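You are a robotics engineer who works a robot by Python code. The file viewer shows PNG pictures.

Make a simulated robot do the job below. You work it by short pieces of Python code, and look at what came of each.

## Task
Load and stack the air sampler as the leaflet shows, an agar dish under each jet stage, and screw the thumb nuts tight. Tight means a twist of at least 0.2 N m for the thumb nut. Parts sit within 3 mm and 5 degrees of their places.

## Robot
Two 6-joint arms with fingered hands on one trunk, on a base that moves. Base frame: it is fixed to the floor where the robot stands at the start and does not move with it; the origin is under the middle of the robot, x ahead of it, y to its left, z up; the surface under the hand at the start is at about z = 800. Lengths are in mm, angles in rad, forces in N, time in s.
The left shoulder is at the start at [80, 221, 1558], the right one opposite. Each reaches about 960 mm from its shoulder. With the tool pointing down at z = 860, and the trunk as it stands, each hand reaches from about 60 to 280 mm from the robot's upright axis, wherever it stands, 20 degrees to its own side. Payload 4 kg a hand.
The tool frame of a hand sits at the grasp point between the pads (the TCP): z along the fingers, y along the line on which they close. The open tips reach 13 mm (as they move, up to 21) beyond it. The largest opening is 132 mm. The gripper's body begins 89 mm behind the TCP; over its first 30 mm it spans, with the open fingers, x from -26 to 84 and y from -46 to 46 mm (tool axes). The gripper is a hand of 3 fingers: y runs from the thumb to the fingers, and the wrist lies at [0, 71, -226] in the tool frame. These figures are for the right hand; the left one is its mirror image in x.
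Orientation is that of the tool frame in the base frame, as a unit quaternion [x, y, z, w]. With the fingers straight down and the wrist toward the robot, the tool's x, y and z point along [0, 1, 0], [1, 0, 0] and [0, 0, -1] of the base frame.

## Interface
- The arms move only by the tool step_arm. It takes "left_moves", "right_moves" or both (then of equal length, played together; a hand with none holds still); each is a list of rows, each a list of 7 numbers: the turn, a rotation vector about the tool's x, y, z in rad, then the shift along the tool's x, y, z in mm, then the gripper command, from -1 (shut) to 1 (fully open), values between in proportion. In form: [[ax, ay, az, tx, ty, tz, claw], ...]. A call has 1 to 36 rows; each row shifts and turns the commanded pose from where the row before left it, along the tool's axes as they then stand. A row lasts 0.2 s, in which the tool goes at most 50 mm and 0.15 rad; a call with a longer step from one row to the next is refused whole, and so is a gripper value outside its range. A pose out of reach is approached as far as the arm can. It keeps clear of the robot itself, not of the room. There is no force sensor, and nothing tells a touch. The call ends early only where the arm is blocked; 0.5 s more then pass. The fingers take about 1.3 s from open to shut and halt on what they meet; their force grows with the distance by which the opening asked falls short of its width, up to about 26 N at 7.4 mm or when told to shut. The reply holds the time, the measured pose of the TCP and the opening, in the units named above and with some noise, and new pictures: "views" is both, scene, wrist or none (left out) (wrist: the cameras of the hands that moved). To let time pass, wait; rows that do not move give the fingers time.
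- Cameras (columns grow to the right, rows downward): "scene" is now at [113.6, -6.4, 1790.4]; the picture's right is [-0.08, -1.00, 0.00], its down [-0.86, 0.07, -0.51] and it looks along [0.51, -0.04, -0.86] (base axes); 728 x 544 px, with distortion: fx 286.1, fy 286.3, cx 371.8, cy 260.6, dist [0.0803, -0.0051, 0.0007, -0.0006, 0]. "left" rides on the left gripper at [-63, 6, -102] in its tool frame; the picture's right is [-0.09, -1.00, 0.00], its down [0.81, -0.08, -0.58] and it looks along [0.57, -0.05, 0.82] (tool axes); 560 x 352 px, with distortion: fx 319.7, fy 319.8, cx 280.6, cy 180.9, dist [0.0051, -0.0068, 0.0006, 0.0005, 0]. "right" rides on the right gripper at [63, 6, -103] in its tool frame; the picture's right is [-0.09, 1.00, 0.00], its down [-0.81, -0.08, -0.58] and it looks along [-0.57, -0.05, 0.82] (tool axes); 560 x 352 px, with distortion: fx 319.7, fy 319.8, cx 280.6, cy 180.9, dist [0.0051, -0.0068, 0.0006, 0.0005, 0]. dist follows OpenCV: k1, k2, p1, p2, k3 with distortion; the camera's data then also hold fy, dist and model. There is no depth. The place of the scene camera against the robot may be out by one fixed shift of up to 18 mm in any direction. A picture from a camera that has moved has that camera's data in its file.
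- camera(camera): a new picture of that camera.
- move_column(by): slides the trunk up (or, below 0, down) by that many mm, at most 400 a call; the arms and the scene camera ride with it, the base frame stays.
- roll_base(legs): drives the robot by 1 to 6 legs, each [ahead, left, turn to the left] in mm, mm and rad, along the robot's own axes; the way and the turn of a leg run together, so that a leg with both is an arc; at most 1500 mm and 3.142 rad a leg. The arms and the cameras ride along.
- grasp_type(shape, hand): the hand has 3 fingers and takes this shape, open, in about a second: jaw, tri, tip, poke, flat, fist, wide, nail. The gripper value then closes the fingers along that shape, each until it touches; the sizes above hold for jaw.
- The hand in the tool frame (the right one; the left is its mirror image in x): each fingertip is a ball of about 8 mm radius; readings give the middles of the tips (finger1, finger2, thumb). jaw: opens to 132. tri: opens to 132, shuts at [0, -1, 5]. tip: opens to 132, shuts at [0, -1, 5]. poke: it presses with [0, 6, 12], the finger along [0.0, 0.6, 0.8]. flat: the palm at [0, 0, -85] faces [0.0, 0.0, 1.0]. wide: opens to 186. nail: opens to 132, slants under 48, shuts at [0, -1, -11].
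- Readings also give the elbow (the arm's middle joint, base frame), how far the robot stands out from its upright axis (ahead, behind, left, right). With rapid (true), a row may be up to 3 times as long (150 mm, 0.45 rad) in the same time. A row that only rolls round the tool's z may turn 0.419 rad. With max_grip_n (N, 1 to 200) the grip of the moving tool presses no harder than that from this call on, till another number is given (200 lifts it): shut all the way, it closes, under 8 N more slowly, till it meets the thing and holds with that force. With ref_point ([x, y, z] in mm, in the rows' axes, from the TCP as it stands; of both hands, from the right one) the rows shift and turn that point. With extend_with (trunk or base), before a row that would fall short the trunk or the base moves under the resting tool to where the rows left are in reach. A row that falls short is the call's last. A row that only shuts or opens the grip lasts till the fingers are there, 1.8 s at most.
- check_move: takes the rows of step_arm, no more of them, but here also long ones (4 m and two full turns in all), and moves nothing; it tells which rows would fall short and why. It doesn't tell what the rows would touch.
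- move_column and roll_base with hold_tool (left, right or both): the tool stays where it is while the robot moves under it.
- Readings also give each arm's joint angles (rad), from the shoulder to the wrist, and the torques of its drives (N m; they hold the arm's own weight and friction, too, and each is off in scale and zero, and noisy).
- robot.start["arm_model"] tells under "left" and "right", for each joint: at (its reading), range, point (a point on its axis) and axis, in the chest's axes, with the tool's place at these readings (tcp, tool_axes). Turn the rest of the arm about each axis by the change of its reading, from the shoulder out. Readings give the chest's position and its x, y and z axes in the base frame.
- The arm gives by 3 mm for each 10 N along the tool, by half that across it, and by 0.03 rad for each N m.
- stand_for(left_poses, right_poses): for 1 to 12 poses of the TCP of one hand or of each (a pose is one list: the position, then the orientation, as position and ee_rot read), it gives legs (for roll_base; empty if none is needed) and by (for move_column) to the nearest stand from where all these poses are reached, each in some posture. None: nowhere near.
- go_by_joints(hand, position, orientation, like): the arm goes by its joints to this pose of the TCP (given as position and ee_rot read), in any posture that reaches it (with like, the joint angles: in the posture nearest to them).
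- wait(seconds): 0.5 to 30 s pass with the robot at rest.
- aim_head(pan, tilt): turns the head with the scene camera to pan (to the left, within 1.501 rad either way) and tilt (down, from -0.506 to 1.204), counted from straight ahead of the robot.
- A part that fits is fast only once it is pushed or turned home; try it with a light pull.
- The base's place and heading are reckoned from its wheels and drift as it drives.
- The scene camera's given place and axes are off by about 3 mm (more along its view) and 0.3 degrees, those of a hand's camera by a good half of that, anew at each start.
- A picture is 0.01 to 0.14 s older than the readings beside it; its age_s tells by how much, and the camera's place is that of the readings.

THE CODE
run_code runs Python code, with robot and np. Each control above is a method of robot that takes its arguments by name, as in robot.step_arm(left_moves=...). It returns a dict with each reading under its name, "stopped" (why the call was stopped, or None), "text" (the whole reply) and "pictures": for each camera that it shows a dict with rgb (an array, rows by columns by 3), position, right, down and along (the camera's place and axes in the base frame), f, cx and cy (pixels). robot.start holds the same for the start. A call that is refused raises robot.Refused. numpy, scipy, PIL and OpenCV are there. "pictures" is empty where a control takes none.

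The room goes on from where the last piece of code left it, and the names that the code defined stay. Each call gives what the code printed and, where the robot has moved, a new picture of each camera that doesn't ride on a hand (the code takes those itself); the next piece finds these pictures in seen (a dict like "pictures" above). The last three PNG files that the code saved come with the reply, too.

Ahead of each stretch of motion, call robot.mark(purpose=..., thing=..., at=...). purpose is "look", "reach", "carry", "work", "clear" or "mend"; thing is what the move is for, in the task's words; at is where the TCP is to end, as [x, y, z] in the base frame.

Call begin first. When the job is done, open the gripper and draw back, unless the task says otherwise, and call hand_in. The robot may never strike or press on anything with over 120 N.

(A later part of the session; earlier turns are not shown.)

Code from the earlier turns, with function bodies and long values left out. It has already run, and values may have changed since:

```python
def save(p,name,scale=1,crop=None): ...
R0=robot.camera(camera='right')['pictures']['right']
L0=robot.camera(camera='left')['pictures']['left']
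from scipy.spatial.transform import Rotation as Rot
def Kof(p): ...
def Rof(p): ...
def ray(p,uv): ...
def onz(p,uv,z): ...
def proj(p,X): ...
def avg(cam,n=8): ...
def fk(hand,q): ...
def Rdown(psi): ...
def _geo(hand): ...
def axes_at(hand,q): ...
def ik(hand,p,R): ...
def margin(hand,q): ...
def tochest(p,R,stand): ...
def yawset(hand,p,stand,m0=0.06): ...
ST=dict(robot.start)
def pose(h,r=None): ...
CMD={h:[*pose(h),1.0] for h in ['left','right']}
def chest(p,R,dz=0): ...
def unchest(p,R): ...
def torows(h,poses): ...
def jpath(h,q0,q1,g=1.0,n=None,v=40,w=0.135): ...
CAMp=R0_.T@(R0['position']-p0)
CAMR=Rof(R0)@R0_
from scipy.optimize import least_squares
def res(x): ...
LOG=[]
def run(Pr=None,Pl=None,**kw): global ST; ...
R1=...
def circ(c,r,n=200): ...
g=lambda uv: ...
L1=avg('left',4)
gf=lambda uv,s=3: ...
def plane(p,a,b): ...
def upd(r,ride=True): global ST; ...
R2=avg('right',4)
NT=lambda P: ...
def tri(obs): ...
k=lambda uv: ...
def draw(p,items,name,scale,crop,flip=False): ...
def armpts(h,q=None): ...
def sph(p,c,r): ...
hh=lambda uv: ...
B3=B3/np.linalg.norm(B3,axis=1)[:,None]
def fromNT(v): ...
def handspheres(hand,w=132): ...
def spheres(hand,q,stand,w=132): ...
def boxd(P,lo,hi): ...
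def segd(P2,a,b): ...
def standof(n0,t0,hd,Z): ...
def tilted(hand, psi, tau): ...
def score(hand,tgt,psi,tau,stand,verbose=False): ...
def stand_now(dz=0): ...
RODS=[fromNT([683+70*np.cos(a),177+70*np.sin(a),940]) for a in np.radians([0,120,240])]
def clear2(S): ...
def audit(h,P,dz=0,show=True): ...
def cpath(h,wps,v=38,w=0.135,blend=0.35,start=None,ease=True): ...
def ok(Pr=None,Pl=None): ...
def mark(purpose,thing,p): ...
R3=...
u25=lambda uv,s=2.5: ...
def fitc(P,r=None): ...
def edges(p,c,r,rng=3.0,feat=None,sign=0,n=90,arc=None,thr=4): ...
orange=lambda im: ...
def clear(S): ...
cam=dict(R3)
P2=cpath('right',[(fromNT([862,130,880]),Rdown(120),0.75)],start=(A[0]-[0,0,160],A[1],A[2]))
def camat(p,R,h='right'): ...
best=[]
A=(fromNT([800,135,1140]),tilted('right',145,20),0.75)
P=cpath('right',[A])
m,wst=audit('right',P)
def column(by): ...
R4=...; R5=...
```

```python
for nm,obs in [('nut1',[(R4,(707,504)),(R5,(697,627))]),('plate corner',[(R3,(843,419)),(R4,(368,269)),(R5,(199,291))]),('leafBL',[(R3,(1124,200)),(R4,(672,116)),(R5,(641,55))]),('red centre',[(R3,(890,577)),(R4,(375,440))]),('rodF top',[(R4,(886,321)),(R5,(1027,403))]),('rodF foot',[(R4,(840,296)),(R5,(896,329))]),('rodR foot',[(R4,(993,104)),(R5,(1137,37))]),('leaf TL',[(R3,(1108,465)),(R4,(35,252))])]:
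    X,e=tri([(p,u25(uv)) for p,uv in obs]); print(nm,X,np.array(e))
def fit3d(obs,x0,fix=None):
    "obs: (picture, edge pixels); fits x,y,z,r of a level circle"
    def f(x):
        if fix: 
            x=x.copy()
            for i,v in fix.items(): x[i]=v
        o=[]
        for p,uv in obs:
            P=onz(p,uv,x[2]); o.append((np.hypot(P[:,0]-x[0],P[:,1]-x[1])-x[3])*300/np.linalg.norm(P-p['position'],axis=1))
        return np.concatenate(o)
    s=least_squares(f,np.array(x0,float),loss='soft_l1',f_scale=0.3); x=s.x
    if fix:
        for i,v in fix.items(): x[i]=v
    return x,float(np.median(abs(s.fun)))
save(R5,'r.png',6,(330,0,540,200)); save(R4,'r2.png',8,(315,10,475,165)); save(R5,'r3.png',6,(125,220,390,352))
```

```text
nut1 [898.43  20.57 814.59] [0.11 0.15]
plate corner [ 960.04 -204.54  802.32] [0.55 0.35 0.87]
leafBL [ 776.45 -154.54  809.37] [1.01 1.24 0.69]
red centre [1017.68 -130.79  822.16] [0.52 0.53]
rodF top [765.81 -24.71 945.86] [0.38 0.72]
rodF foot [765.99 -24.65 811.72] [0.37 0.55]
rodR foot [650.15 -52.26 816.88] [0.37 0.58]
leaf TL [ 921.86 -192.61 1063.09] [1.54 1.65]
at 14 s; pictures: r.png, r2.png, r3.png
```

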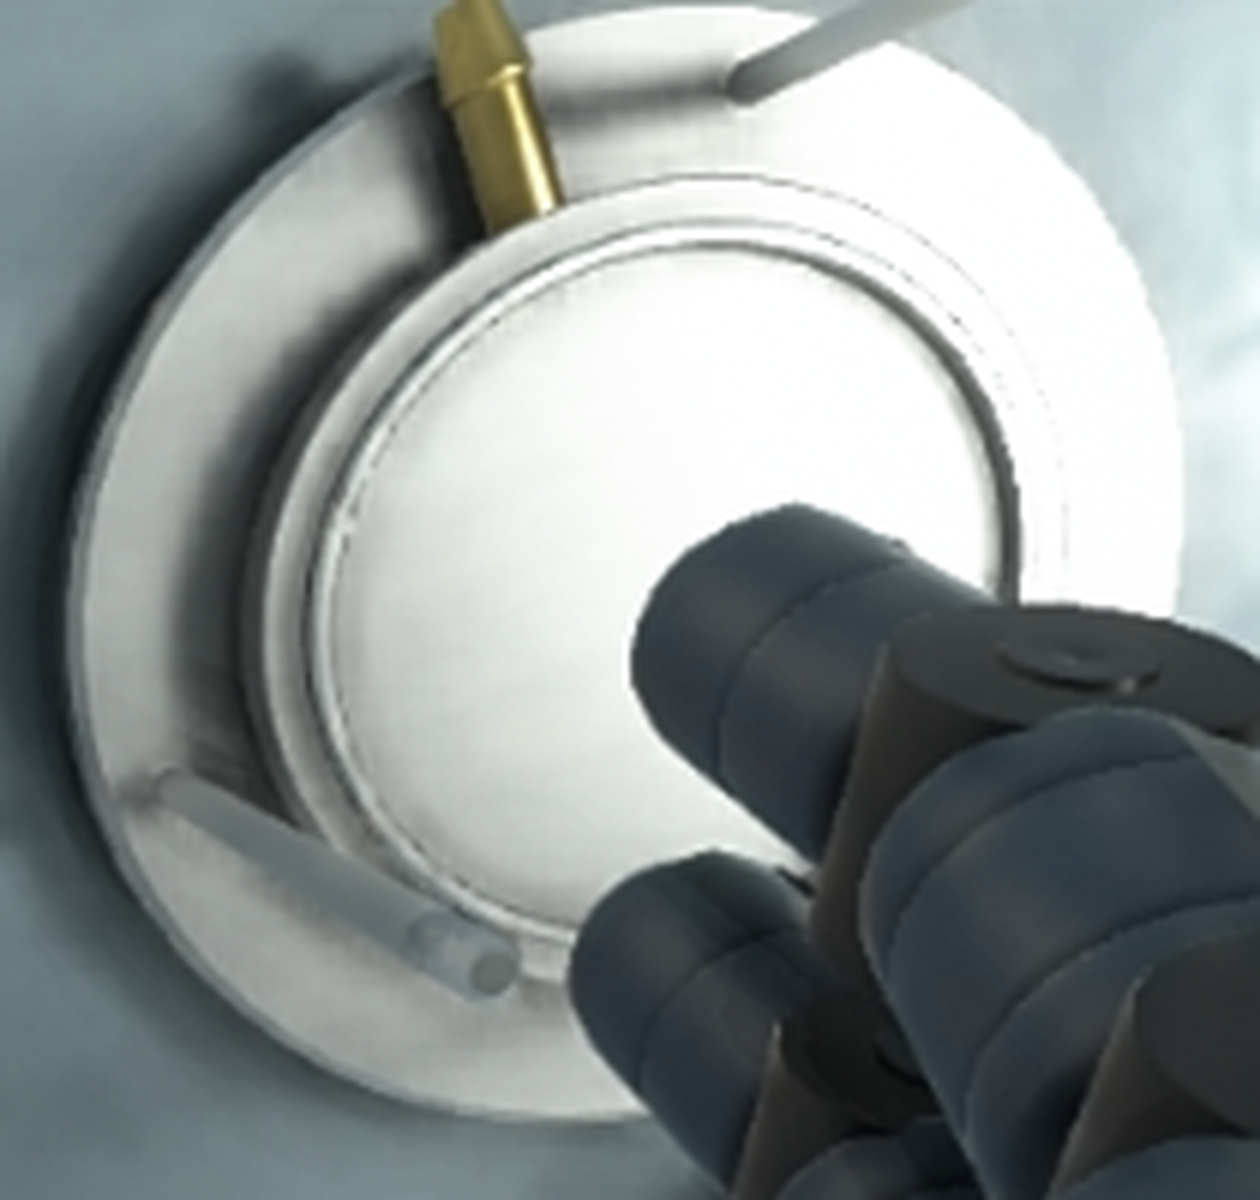

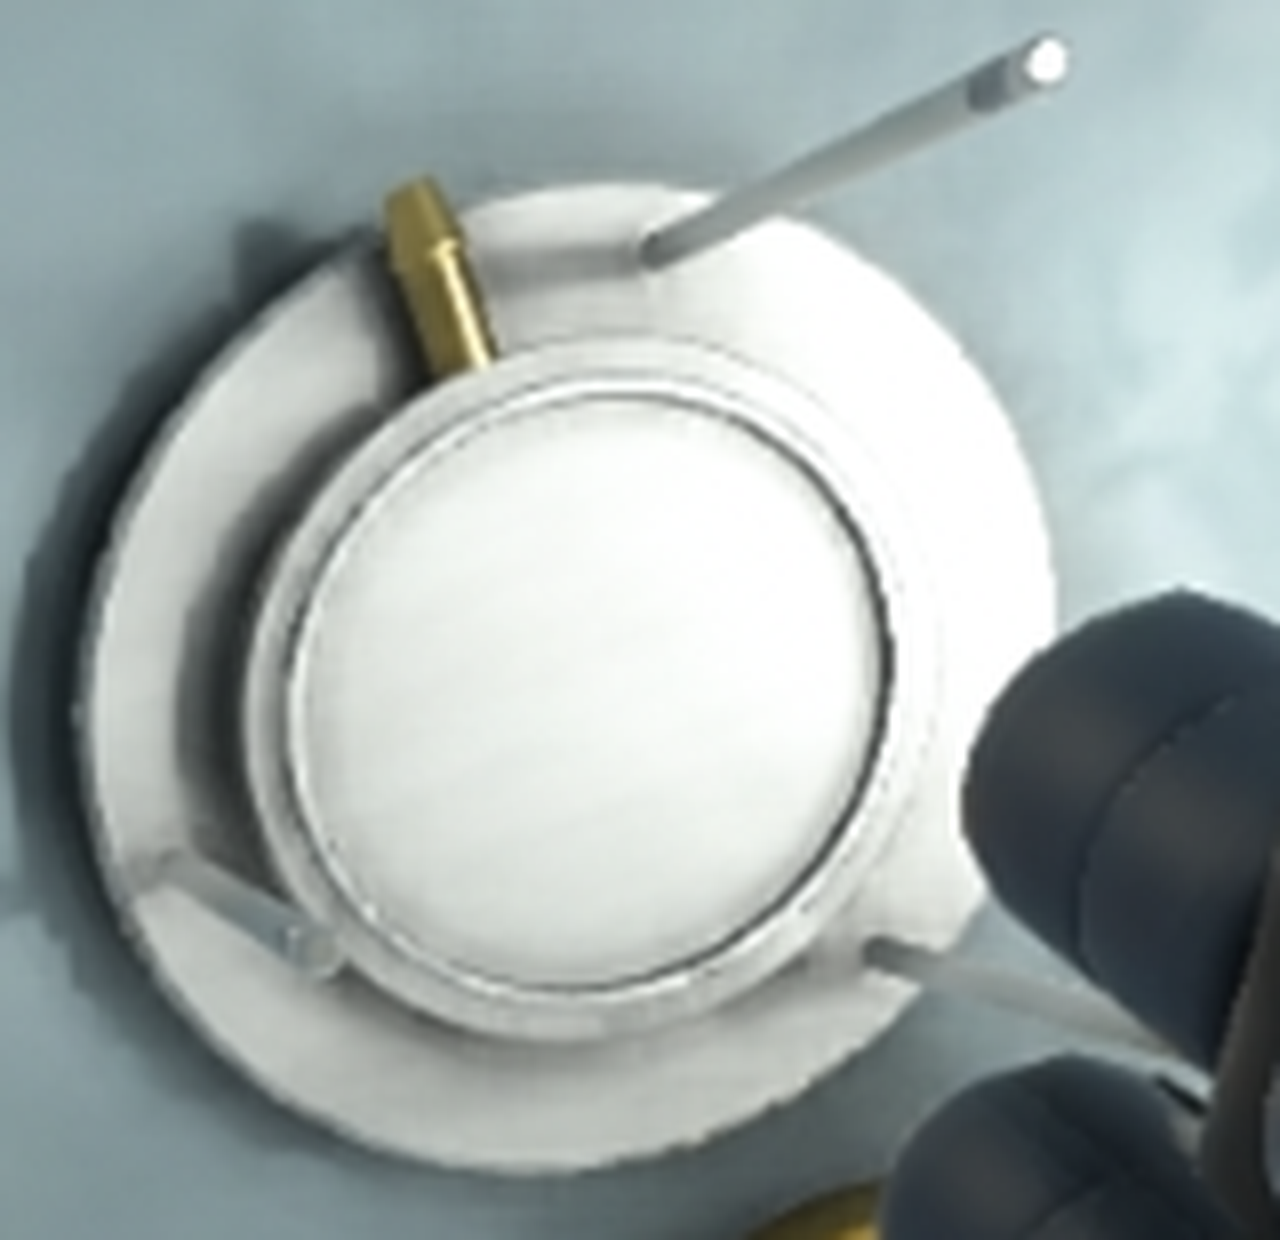

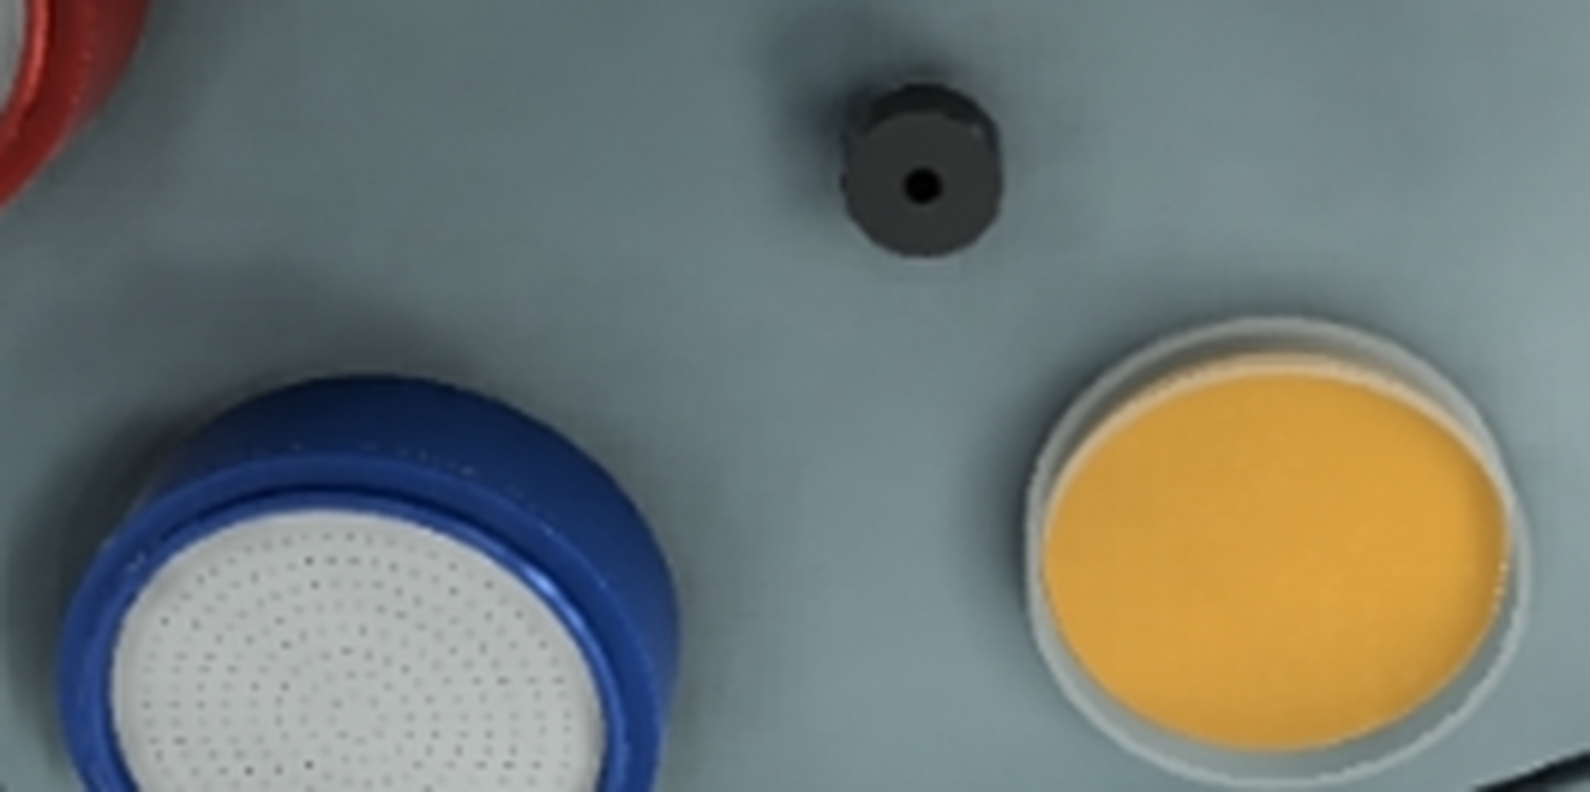

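```python
def cr(uv,s,o): return (np.array(uv,float)+.5)/s-.5+np.array(o)
def refine(ps,x0,feat=None,sign=0,rng=3,arcs=None,it=2,fix=None,thr=4):
    x=np.array(x0,float)
    for i in range(it):
        obs=[(p,edges(p,x[:3],x[3],rng if i==0 else min(rng,1.5),feat,sign,arc=(arcs[j] if arcs else None),thr=thr)) for j,p in enumerate(ps)]
        obs=[o for o in obs if len(o[1])>5]; x,e=fit3d(obs,x,fix)
    return x,round(e,2),[len(o[1]) for o in obs]
for nm,c in [('dishR',onz(R5,u25((569,359)),808)[0]),('dishL',onz(R5,u25((845,780)),808)[0])]:
    x=refine([R4,R5],[*c,42],orange,-1,4,thr=10); print(nm,'agar',x)
    x=refine([R4,R5],[*x[0][:2],813,45.3],None,-1,2.5); print(nm,'outline',x)
print('d3 agar',refine([R3,R4],[1021,-266,808,42],orange,-1,4,thr=10))
# lip's inner edge and the boss's outer edge on the base
lip5=cr([(330,640),(352,520),(420,400),(520,300),(620,255),(720,245),(820,272),(910,340),(980,440),(1005,560),(345,730),(400,830),(480,895),(550,922)],6,(330,0))
lip4=cr([(305,700),(330,590),(410,485),(510,418),(620,398),(730,425),(820,495),(873,590),(882,690),(855,800),(780,905),(680,968),(570,988),(460,968),(370,900),(320,810)],8,(315,10))
print('lip',fit3d([(R5,lip5),(R4,lip4)],[700,0,825,46]))
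bo5=cr([(263,640),(300,480),(400,335),(500,245),(620,188),(720,175),(830,195),(930,255),(1010,350),(1060,470),(280,750),(330,840)],6,(330,0))
bo4=cr([(245,700),(275,560),(360,445),(490,362),(620,337),(740,360),(850,440),(920,550),(942,680),(260,820),(330,930),(450,1015),(570,1038),(700,1015),(800,950)],8,(315,10))
print('boss',fit3d([(R5,bo5),(R4,bo4)],[700,0,822,54]))
pl5=cr([(82,620),(130,410),(260,220),(400,95),(560,25),(700,6),(900,45),(1040,150),(1140,300),(1182,480),(110,800),(200,950),(340,1062),(520,1112)],6,(330,0))
pl4=cr([(92,720),(130,530),(230,360),(480,205),(620,185),(790,218),(920,315),(1010,450),(1052,600),(130,900),(230,1050),(380,1142),(540,1167),(700,1138),(830,1060)],8,(315,10))
print('plate',fit3d([(R5,pl5),(R4,pl4)],[700,0,810,82]))
blue=lambda im:im[...,2]-im[...,0]
print('blue inner',refine([R3,R4,R5],[1041,34,824,45.5],None,-1,4,thr=10))
print('rod feet',onz(R4,cr([(165,865),(655,250),(878,953)],8,(315,10)),810),onz(R5,cr([(172,787),(742,85)],6,(330,0)),810))
print('rod tops',onz(R4,cr([(318,952),(1044,60)],8,(315,10)),945),onz(R5,cr([(490,972)],6,(330,0)),945))
```

```text
dishR agar (array([868.13, -92.37, 808.33,  41.86]), 0.24, [90, 90])
dishR outline (array([867.65, -92.33, 814.84,  45.08]), 0.24, [90, 90])
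dishL agar (array([900.87, 122.62, 804.59,  41.61]), 0.22, [89, 67])
dishL outline (array([900.83, 122.68, 810.09,  45.48]), 0.14, [80, 75])
d3 agar (array([1021.93, -265.51,  808.62,   42.  ]), 0.09, [90, 33])
lip (array([699.03,  -4.47, 825.88,  45.99]), 0.24976750265408415)
boss (array([699.69,  -5.21, 827.31,  54.54]), 0.3803025236994035)
plate (array([699.79,  -5.69, 815.88,  77.74]), 0.4356630468399932)
blue inner (array([1041.78,   33.51,  825.29,   44.32]), 0.25, [71, 90, 53])
rod feet [[766.55 -25.11 810.  ]
 [648.18 -52.14 810.  ]
 [682.8   63.88 810.  ]] [[764.99 -24.77 810.  ]
 [647.18 -52.98 810.  ]]
rod tops [[766.18 -23.92 945.  ]
 [648.51 -51.43 945.  ]] [[765.26 -23.96 945.  ]]
at 14 s; pictures: none, as the robot has not moved
```

```python
print(ST['right_fingertips'],ST['right_width'])
C0=np.array([699.1,-4.4]); RODS=[np.array([765.7,-24.3,945]),np.array([683,63.4,945]),np.array([648.3,-52,945])]
gw=lambda w:w/66-1
P=cpath('right',[(np.array([862,-90,945.]),tilted('right',130,6),0.72),(np.array([868,-92.3,872.]),Rdown(122),0.7)]); m,wst=audit('right',P)
if m>0.02 and min(wst.values())>12 and ok(P):
    mark('reach','agar dish',P[-1][0]); r=run(P); print(r['right_fingertips'])
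    R6=avg('right',4); save(R6,'r.png',2.5)
```

```text
[[12.1, 66.3, 4.6], [-11.2, 66.5, 5.1], [0.3, -66.5, 4.4]] 115.8
right 7 rows; joint margin 0.15 (j6) max dq 0.13 {'board': 35, 'plate': 69, 'rods': 19, 'table': 63}
right t 16.4 at [864.  -92.8 873.8] err [-4.  -0.5  1.8] rot err deg [-0.    0.    0.05] w 112.3 q [-0.31  0.23  0.    1.59 -0.67 -1.6  -1.92]
[[11.4, 64.4, 4.8], [-12.1, 64.3, 4.2], [0.3, -65.2, 4.0]]
at 16 s; pictures: scene, r.png
```

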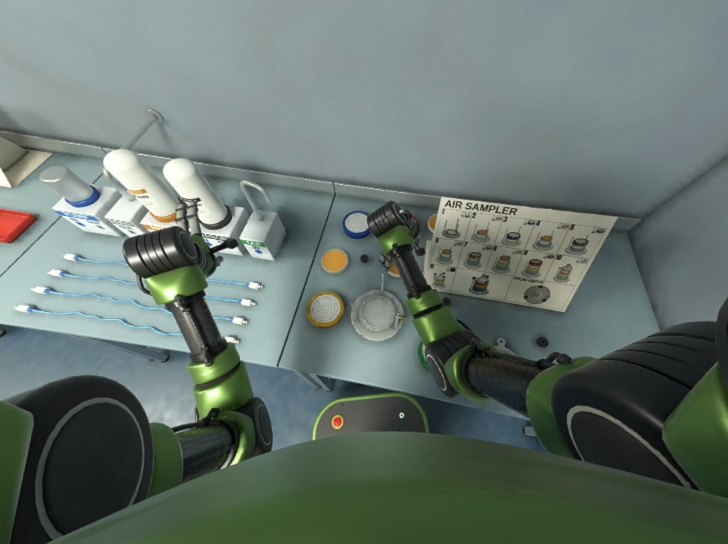

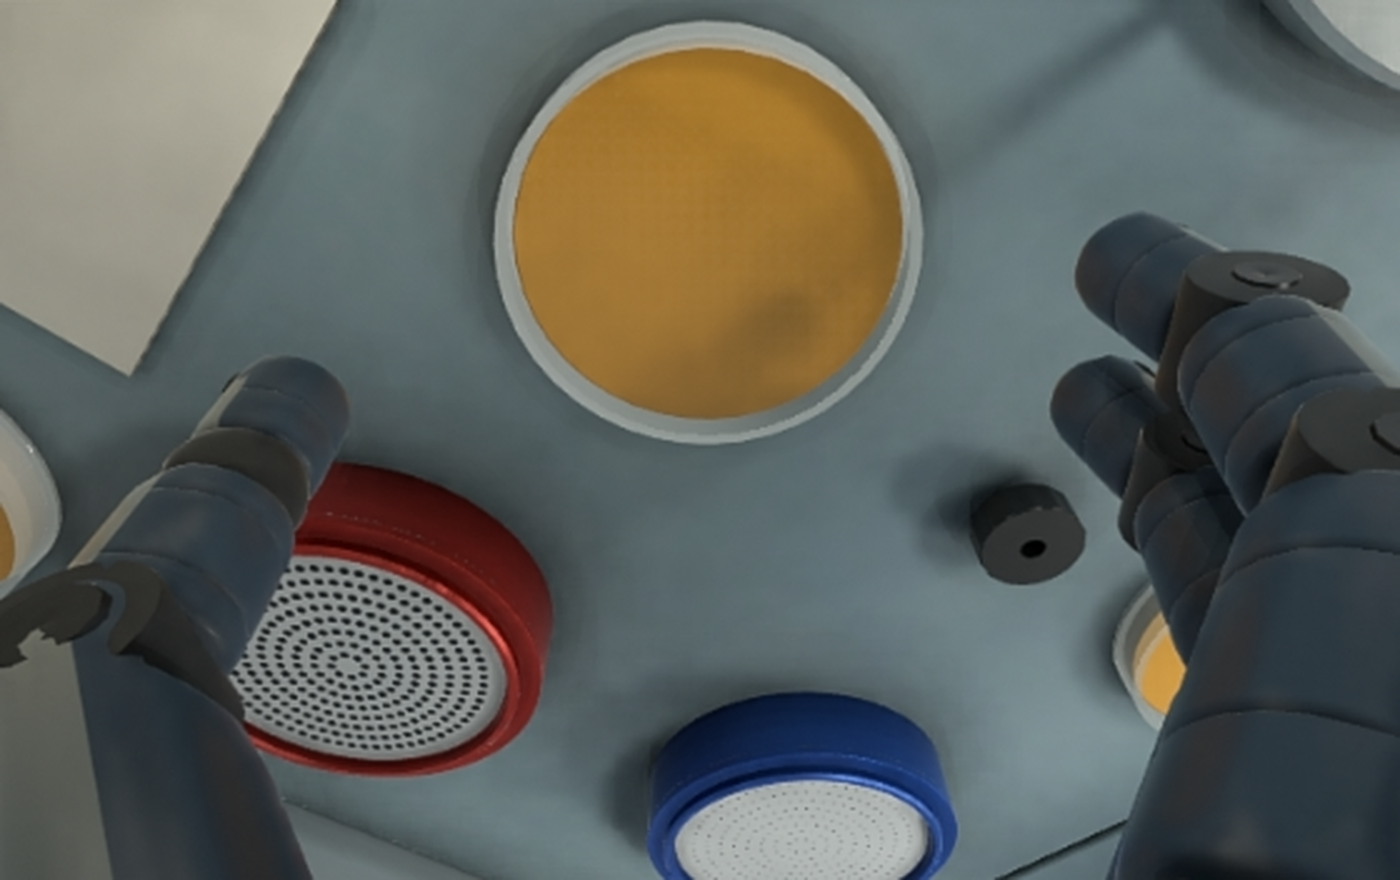

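```python
for i in range(4):
    q=robot.camera(camera='right')['pictures']['right']; print(q['position'],np.array(q['along'])*1000)
p,R=pose('right'); print(p,R.T@(R6['position']-p),np.degrees(Rot.from_matrix(Rof(R6)@R@CAMR.T).as_rotvec()))
for nm,Rr,i in [('R3',R3,2),('R4',R4,3),('R5',R5,4),('R6',R6,5)]:
    p,R=pose('right',LOG[i]); print(nm,R.T@(Rr['position']-p),np.degrees(Rot.from_matrix(Rof(Rr)@R@CAMR.T).as_rotvec()))
print('agar',refine([R4,R5,R6],[868,-92.3,808,42],orange,-1,4,thr=10))
print('agar R6 r=42',refine([R6],[868,-92.3,808,42],orange,-1,4,thr=10,fix={3:42}))
print('rim R6',refine([R6],[868,-92.3,814,45],None,-1,2,arcs=[(-50,110)],fix={3:45}),'foot',refine([R6],[868,-92.3,800,45],None,-1,2,arcs=[(150,270)],fix={3:45}))
print('nut1',tri([(R4,u25((707,504))),(R5,u25((697,627))),(R6,u25((1033,547)))]))
print('plate corner',tri([(R3,u25((843,419))),(R4,u25((368,269))),(R5,u25((199,291))),(R6,u25((131,376)))]))
print('red c',tri([(R3,u25((890,577))),(R4,u25((375,440))),(R6,u25((348,666)))]))
it=[(circ([868,-92.3,814],45),'red'),(circ([868,-92.3,800],45),'cyan'),(circ([1041.6,33.6,800],54.5),'cyan'),(circ([1041.6,33.6,823],54.5),'red'),(circ([1041.6,33.6,826],46),'yellow'),(circ([1017.5,-131,800],54.5),'cyan'),(circ([1017.5,-131,823],54.5),'red'),(circ([1017.5,-131,826],46),'yellow'),(circ([898.4,20.6,814.6],13),'red'),(circ([898.4,20.6,805],13),'cyan')]
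draw(R6,it,'r.png',4,(70,0,450,352))
```

```text
[ 810.5 -121.4  973.6] [ 514.1  257.2 -818.3]
[ 810.5 -121.4  973.6] [ 514.1  257.2 -818.3]
[ 810.5 -121.4  973.6] [ 514.1  257.2 -818.3]
[ 810.5 -121.4  973.6] [ 514.1  257.2 -818.3]
[864.  -92.8 873.8] [ 60.52   4.15 -99.8 ] [0.06 0.16 0.06]
R3 [  63.33    4.17 -102.93] [0.03 0.09 0.19]
R4 [  61.32    5.85 -102.17] [-0.01  0.08  0.13]
R5 [  63.13    4.92 -102.  ] [0.06 0.04 0.32]
R6 [ 60.52   4.15 -99.8 ] [0.06 0.16 0.06]
agar (array([868.2 , -91.48, 807.14,  41.66]), 0.3, [90, 74, 90])
agar R6 r=42 (array([868.71, -91.02, 805.53,  42.  ]), 0.29, [90])
rim R6 (array([868.54, -91.21, 812.32,  45.  ]), 0.08, [90]) foot (array([868.55, -91.14, 799.85,  45.  ]), 0.11, [90])
nut1 (array([898.51,  20.66, 814.29]), [0.09745920995160284, 0.17057766721823492, 0.053040930855525324])
plate corner (array([ 960.23, -204.29,  802.03]), [0.7341265895981047, 0.25257593678770685, 0.854659943203593, 1.7980078814423588])
red c (array([1017.76, -130.76,  821.78]), [0.4880502751007968, 0.5719984113210957, 0.17082921304151918])
at 16 s; pictures: r.png
```

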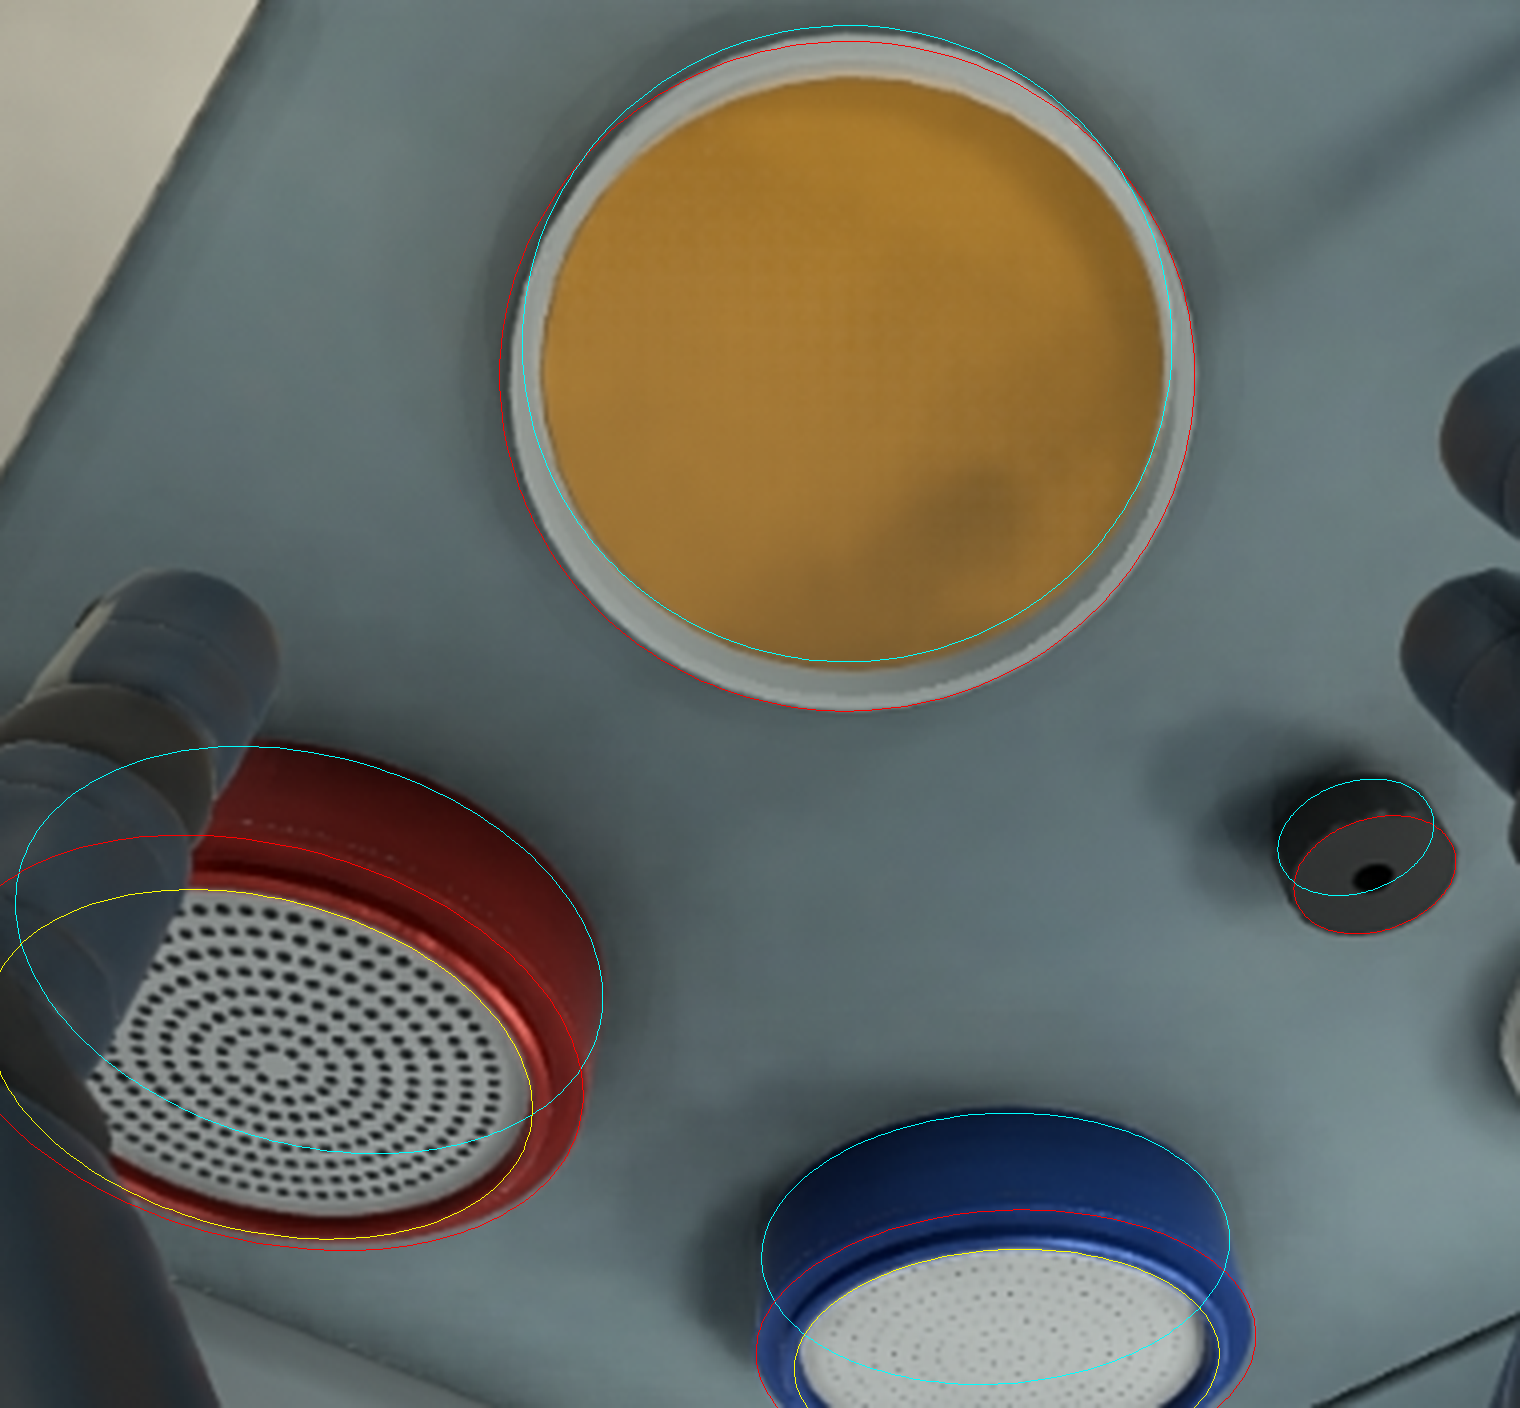

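```python
# mean camera rotation in the tool frame from all readings
Rs=[Rof(R0)@pose('right',robot.start)[1]]+[Rof(Rr)@pose('right',LOG[i])[1] for Rr,i in [(R1,0),(R2,1),(R3,2),(R4,3),(R5,4),(R6,5)]]
CAMR=Rot.from_matrix(Rs).mean().as_matrix(); print(CAMR*100); CAMp=np.array([63,6,-102.5])
def toolcam(p,cp=None,cr=None):
    c=dict(p); c['position']=np.array(CAMp if cp is None else cp,float); c['right'],c['down'],c['along']=CAMR if cr is None else cr; return c
tc=toolcam(R6); tips=np.array([[12,64.3,4.6],[-12,64.3,4.6],[0,-65.2,4.1]])
it=[(sph(tc,t,8),'red') for t in tips]
draw(tc,it,'a.png',10,(405,70,495,200)); draw(tc,it,'b.png',10,(70,125,160,215))
print([ (l['right_width'],l['right_fingertips']) for l in LOG])
```

```text
[[ -9.27  99.57  -0.01]
 [-81.48  -7.59 -57.47]
 [-57.23  -5.32  81.84]]
[(132.1, [[12.5, 74.1, 5.3], [-12.4, 74.4, 5.3], [-0.2, -74.9, 3.5]]), (132.1, [[12.5, 74.1, 5.3], [-12.4, 74.4, 5.3], [-0.2, -74.9, 3.5]]), (120.8, [[12.5, 69.3, 4.6], [-12.2, 68.5, 5.2], [-0.8, -69.1, 4.6]]), (115.8, [[12.1, 66.3, 4.6], [-11.2, 66.5, 5.1], [0.3, -66.5, 4.4]]), (115.8, [[12.1, 66.3, 4.6], [-11.2, 66.5, 5.1], [0.3, -66.5, 4.4]]), (112.3, [[11.4, 64.4, 4.8], [-12.1, 64.3, 4.2], [0.3, -65.2, 4.0]])]
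at 16 s; pictures: a.png, b.png
```

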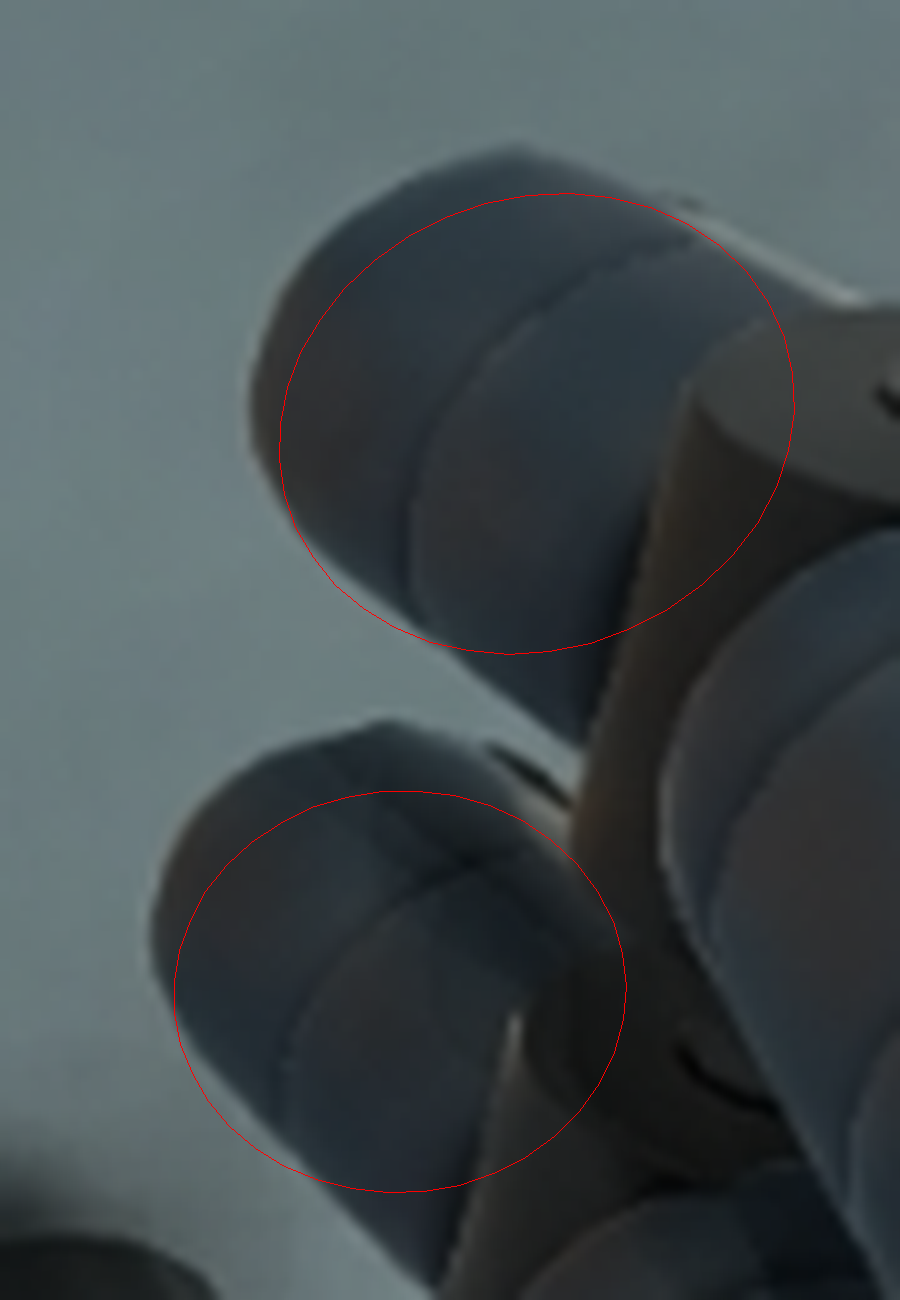

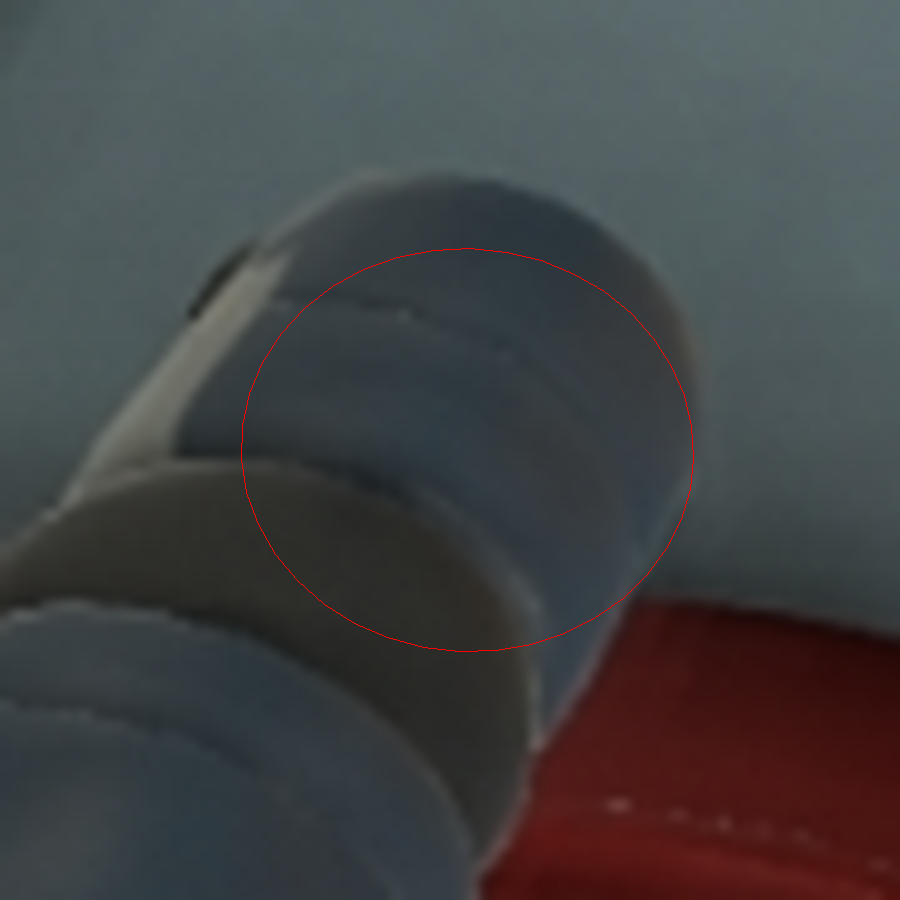

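```python
LCAMp=np.array([-63,6,-102.5]); LCAMR=Rot.from_matrix([Rof(L0)@pose('left',robot.start)[1],Rof(L1)@pose('left',LOG[0])[1]]).mean().as_matrix()
def tcp(pic,h='right'):
    cp,cr=(CAMp,CAMR) if h=='right' else (LCAMp,LCAMR)
    R=Rof(pic).T@cr; return pic['position']-R@cp,R
def look(h='right',n=3,name=None,sync=True):
    pic=avg(h,n); p,R=tcp(pic,h)
    print(' ',h,'tcp',p,'off aim',p-CMD[h][0],'deg',np.degrees(Rot.from_matrix(R@CMD[h][1].T).as_rotvec()))
    if sync: CMD[h]=[p,R,CMD[h][2]]
    if name: save(pic,name,2.5)
    return pic
def run(Pr=None,Pl=None,**kw):
    global ST
    a={}
    if Pr is not None: a['right_moves']=torows('right',Pr)
    if Pl is not None: a['left_moves']=torows('left',Pl)
    r=robot.step_arm(**a,**kw); ST={**ST,**r}; LOG.append({k:v for k,v in r.items() if k!='pictures'})
    for h,P in (('right',Pr),('left',Pl)):
        if P is None: continue
        CMD[h]=[np.array(P[-1][0],float),P[-1][1],P[-1][2]]
        print(h,'t',r['time'],'read',pose(h)[0],'w',r[h+'_width'],'tips',r[h+'_fingertips'])
    if r['stopped']: print('STOPPED',r['stopped'])
    return r
def grip(h,g): return [(CMD[h][0],CMD[h][1],g)]
look()
G=np.array([868.4,-91.3,814.5])
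P=cpath('right',[(G+[0,0,20],Rdown(122),0.65),(G,Rdown(122),0.65,12)]); m,wst=audit('right',P)
mark('reach','agar dish',G); run(P+[(G,Rdown(122),-1)],max_grip_n=8)
R7=look(name='r.png')
```

```text
right tcp [867.18 -93.21 871.11] off aim [-0.82 -0.91 -0.89] deg [-0.03 -0.02 -0.06]
right 5 rows; joint margin 0.44 (j6) max dq 0.05 {'board': 34, 'plate': 34, 'rods': 48, 'table': 5}
right t 22.3 read [867.6 -91.2 815.2] w 0.0 tips [[12.5, 6.0, 5.0], [-11.9, 5.9, 4.9], [-0.3, -3.3, 3.1]]
  right tcp [868.31 -90.55 812.93] off aim [-0.09  0.75 -1.57] deg [ 0.11 -0.08  0.07]
at 22 s; pictures: scene, r.png
```

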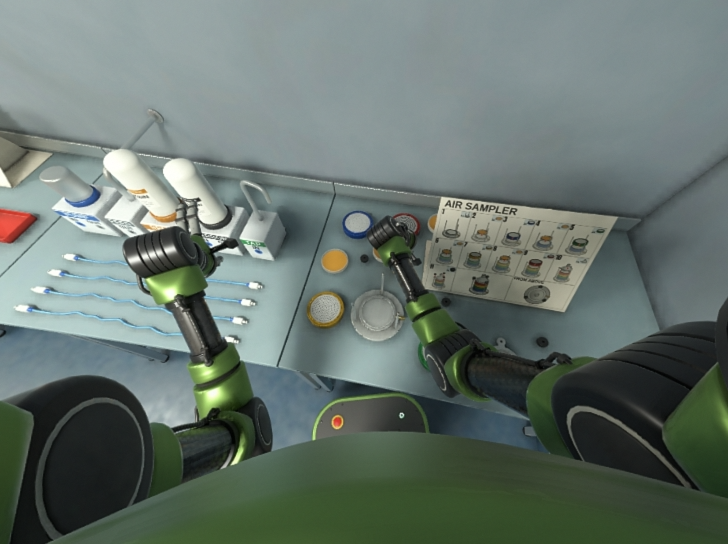

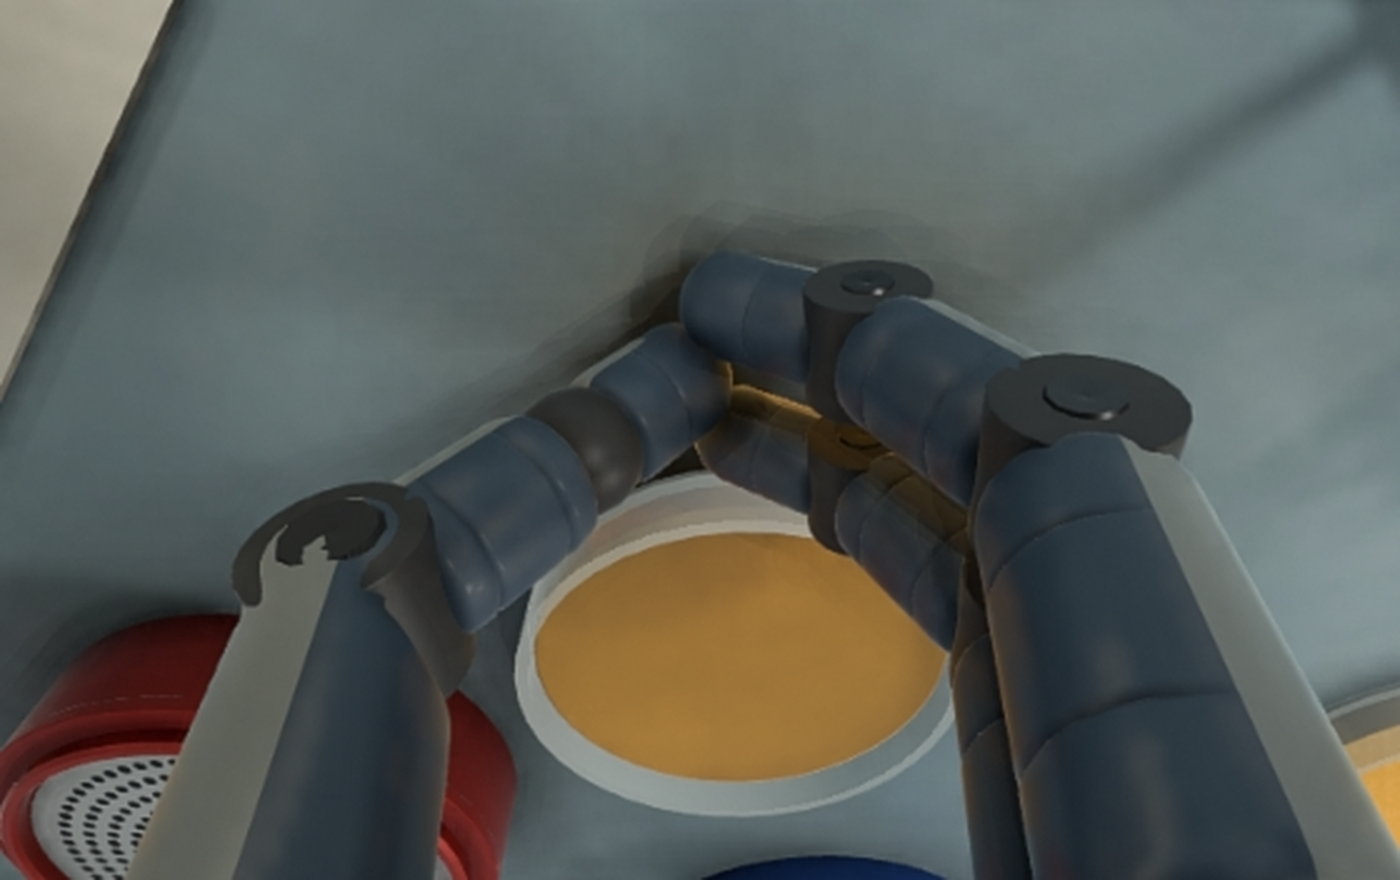

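```python
print(LOG[-1]['text'])
c=onz(R7,u25((740,650)),807)[0]; print(c)
x=refine([R7],[*c,41.8],orange,-1,6,thr=8,fix={3:41.8}); print('agar',x)
x=x[0]; p,R=tcp(R7); print('in tool',R.T@(x[:3]-p))
it=[(circ([*x[:2],812.5],45),'red'),(circ([*x[:2],799.7],45),'cyan')]
tc=toolcam(R7)
it+=[(sph(R7,p+R@np.array(t),8),'yellow') for t in LOG[-1]['right_fingertips']]
draw(R7,it,'r.png',4,(120,60,480,352))
S7=avg('scene',6); save(S7,'s.png',8,(310,195,450,345))
```

```text
time: 22.3
left_position: [851.7, 412.3, 1058.1]
left_ee_rot: [0.507, 0.688, 0.418, 0.31]
left_width: 132.1
left_shape: jaw
left_fingertips: [[-11.6, 73.8, 4.8], [11.6, 74.1, 4.9], [-0.1, -75.1, 3.6]]
left_joint angles: [0.305, -0.007, 0.0, 2.279, 0.007, -1.874, -0.005]
left_joint torques: [1.08, 12.22, 2.18, 8.69, -0.48, 0.46, 0.29]
left_elbow: [416.7, 278.2, 1031.5]
right_position: [867.6, -91.2, 815.2]
right_ee_rot: [-0.276, 0.961, 0.0, 0.0]
right_width: 0.0
right_shape: jaw
right_fingertips: [[12.5, 6.0, 5.0], [-11.9, 5.9, 4.9], [-0.3, -3.3, 3.1]]
right_joint angles: [-0.311, 0.232, 0.0, 1.417, -0.677, -1.473, -1.808]
right_joint torques: [-0.95, 14.76, 1.81, 9.35, -0.51, 0.41, 0.17]
right_elbow: [499.7, -138.7, 1051.7]
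right joints allow a turn about the tool's z of: [1.047, -1.047]
trunk travel left (down, up): [-661.0, 179.0]
robot x, y, heading: [305.5, 44.6, 0.006]
stands out: [605.0, 290.0, 399.0, 310.0]
chest position: [305.3, 45.4, 1408.6]
chest axes: [[1.0, 0.0036, -0.0021], [-0.0036, 1.0, -0.0005], [0.0021, 0.0005, 1.0]]
head pan, tilt: [-0.084, 1.028]
[919.51 -56.09 807.  ]
agar (array([923.96, -53.71, 806.05,  41.8 ]), 0.09, [51])
in tool [-66.7    1.66   7.02]
at 22 s; pictures: r.png, s.png
```

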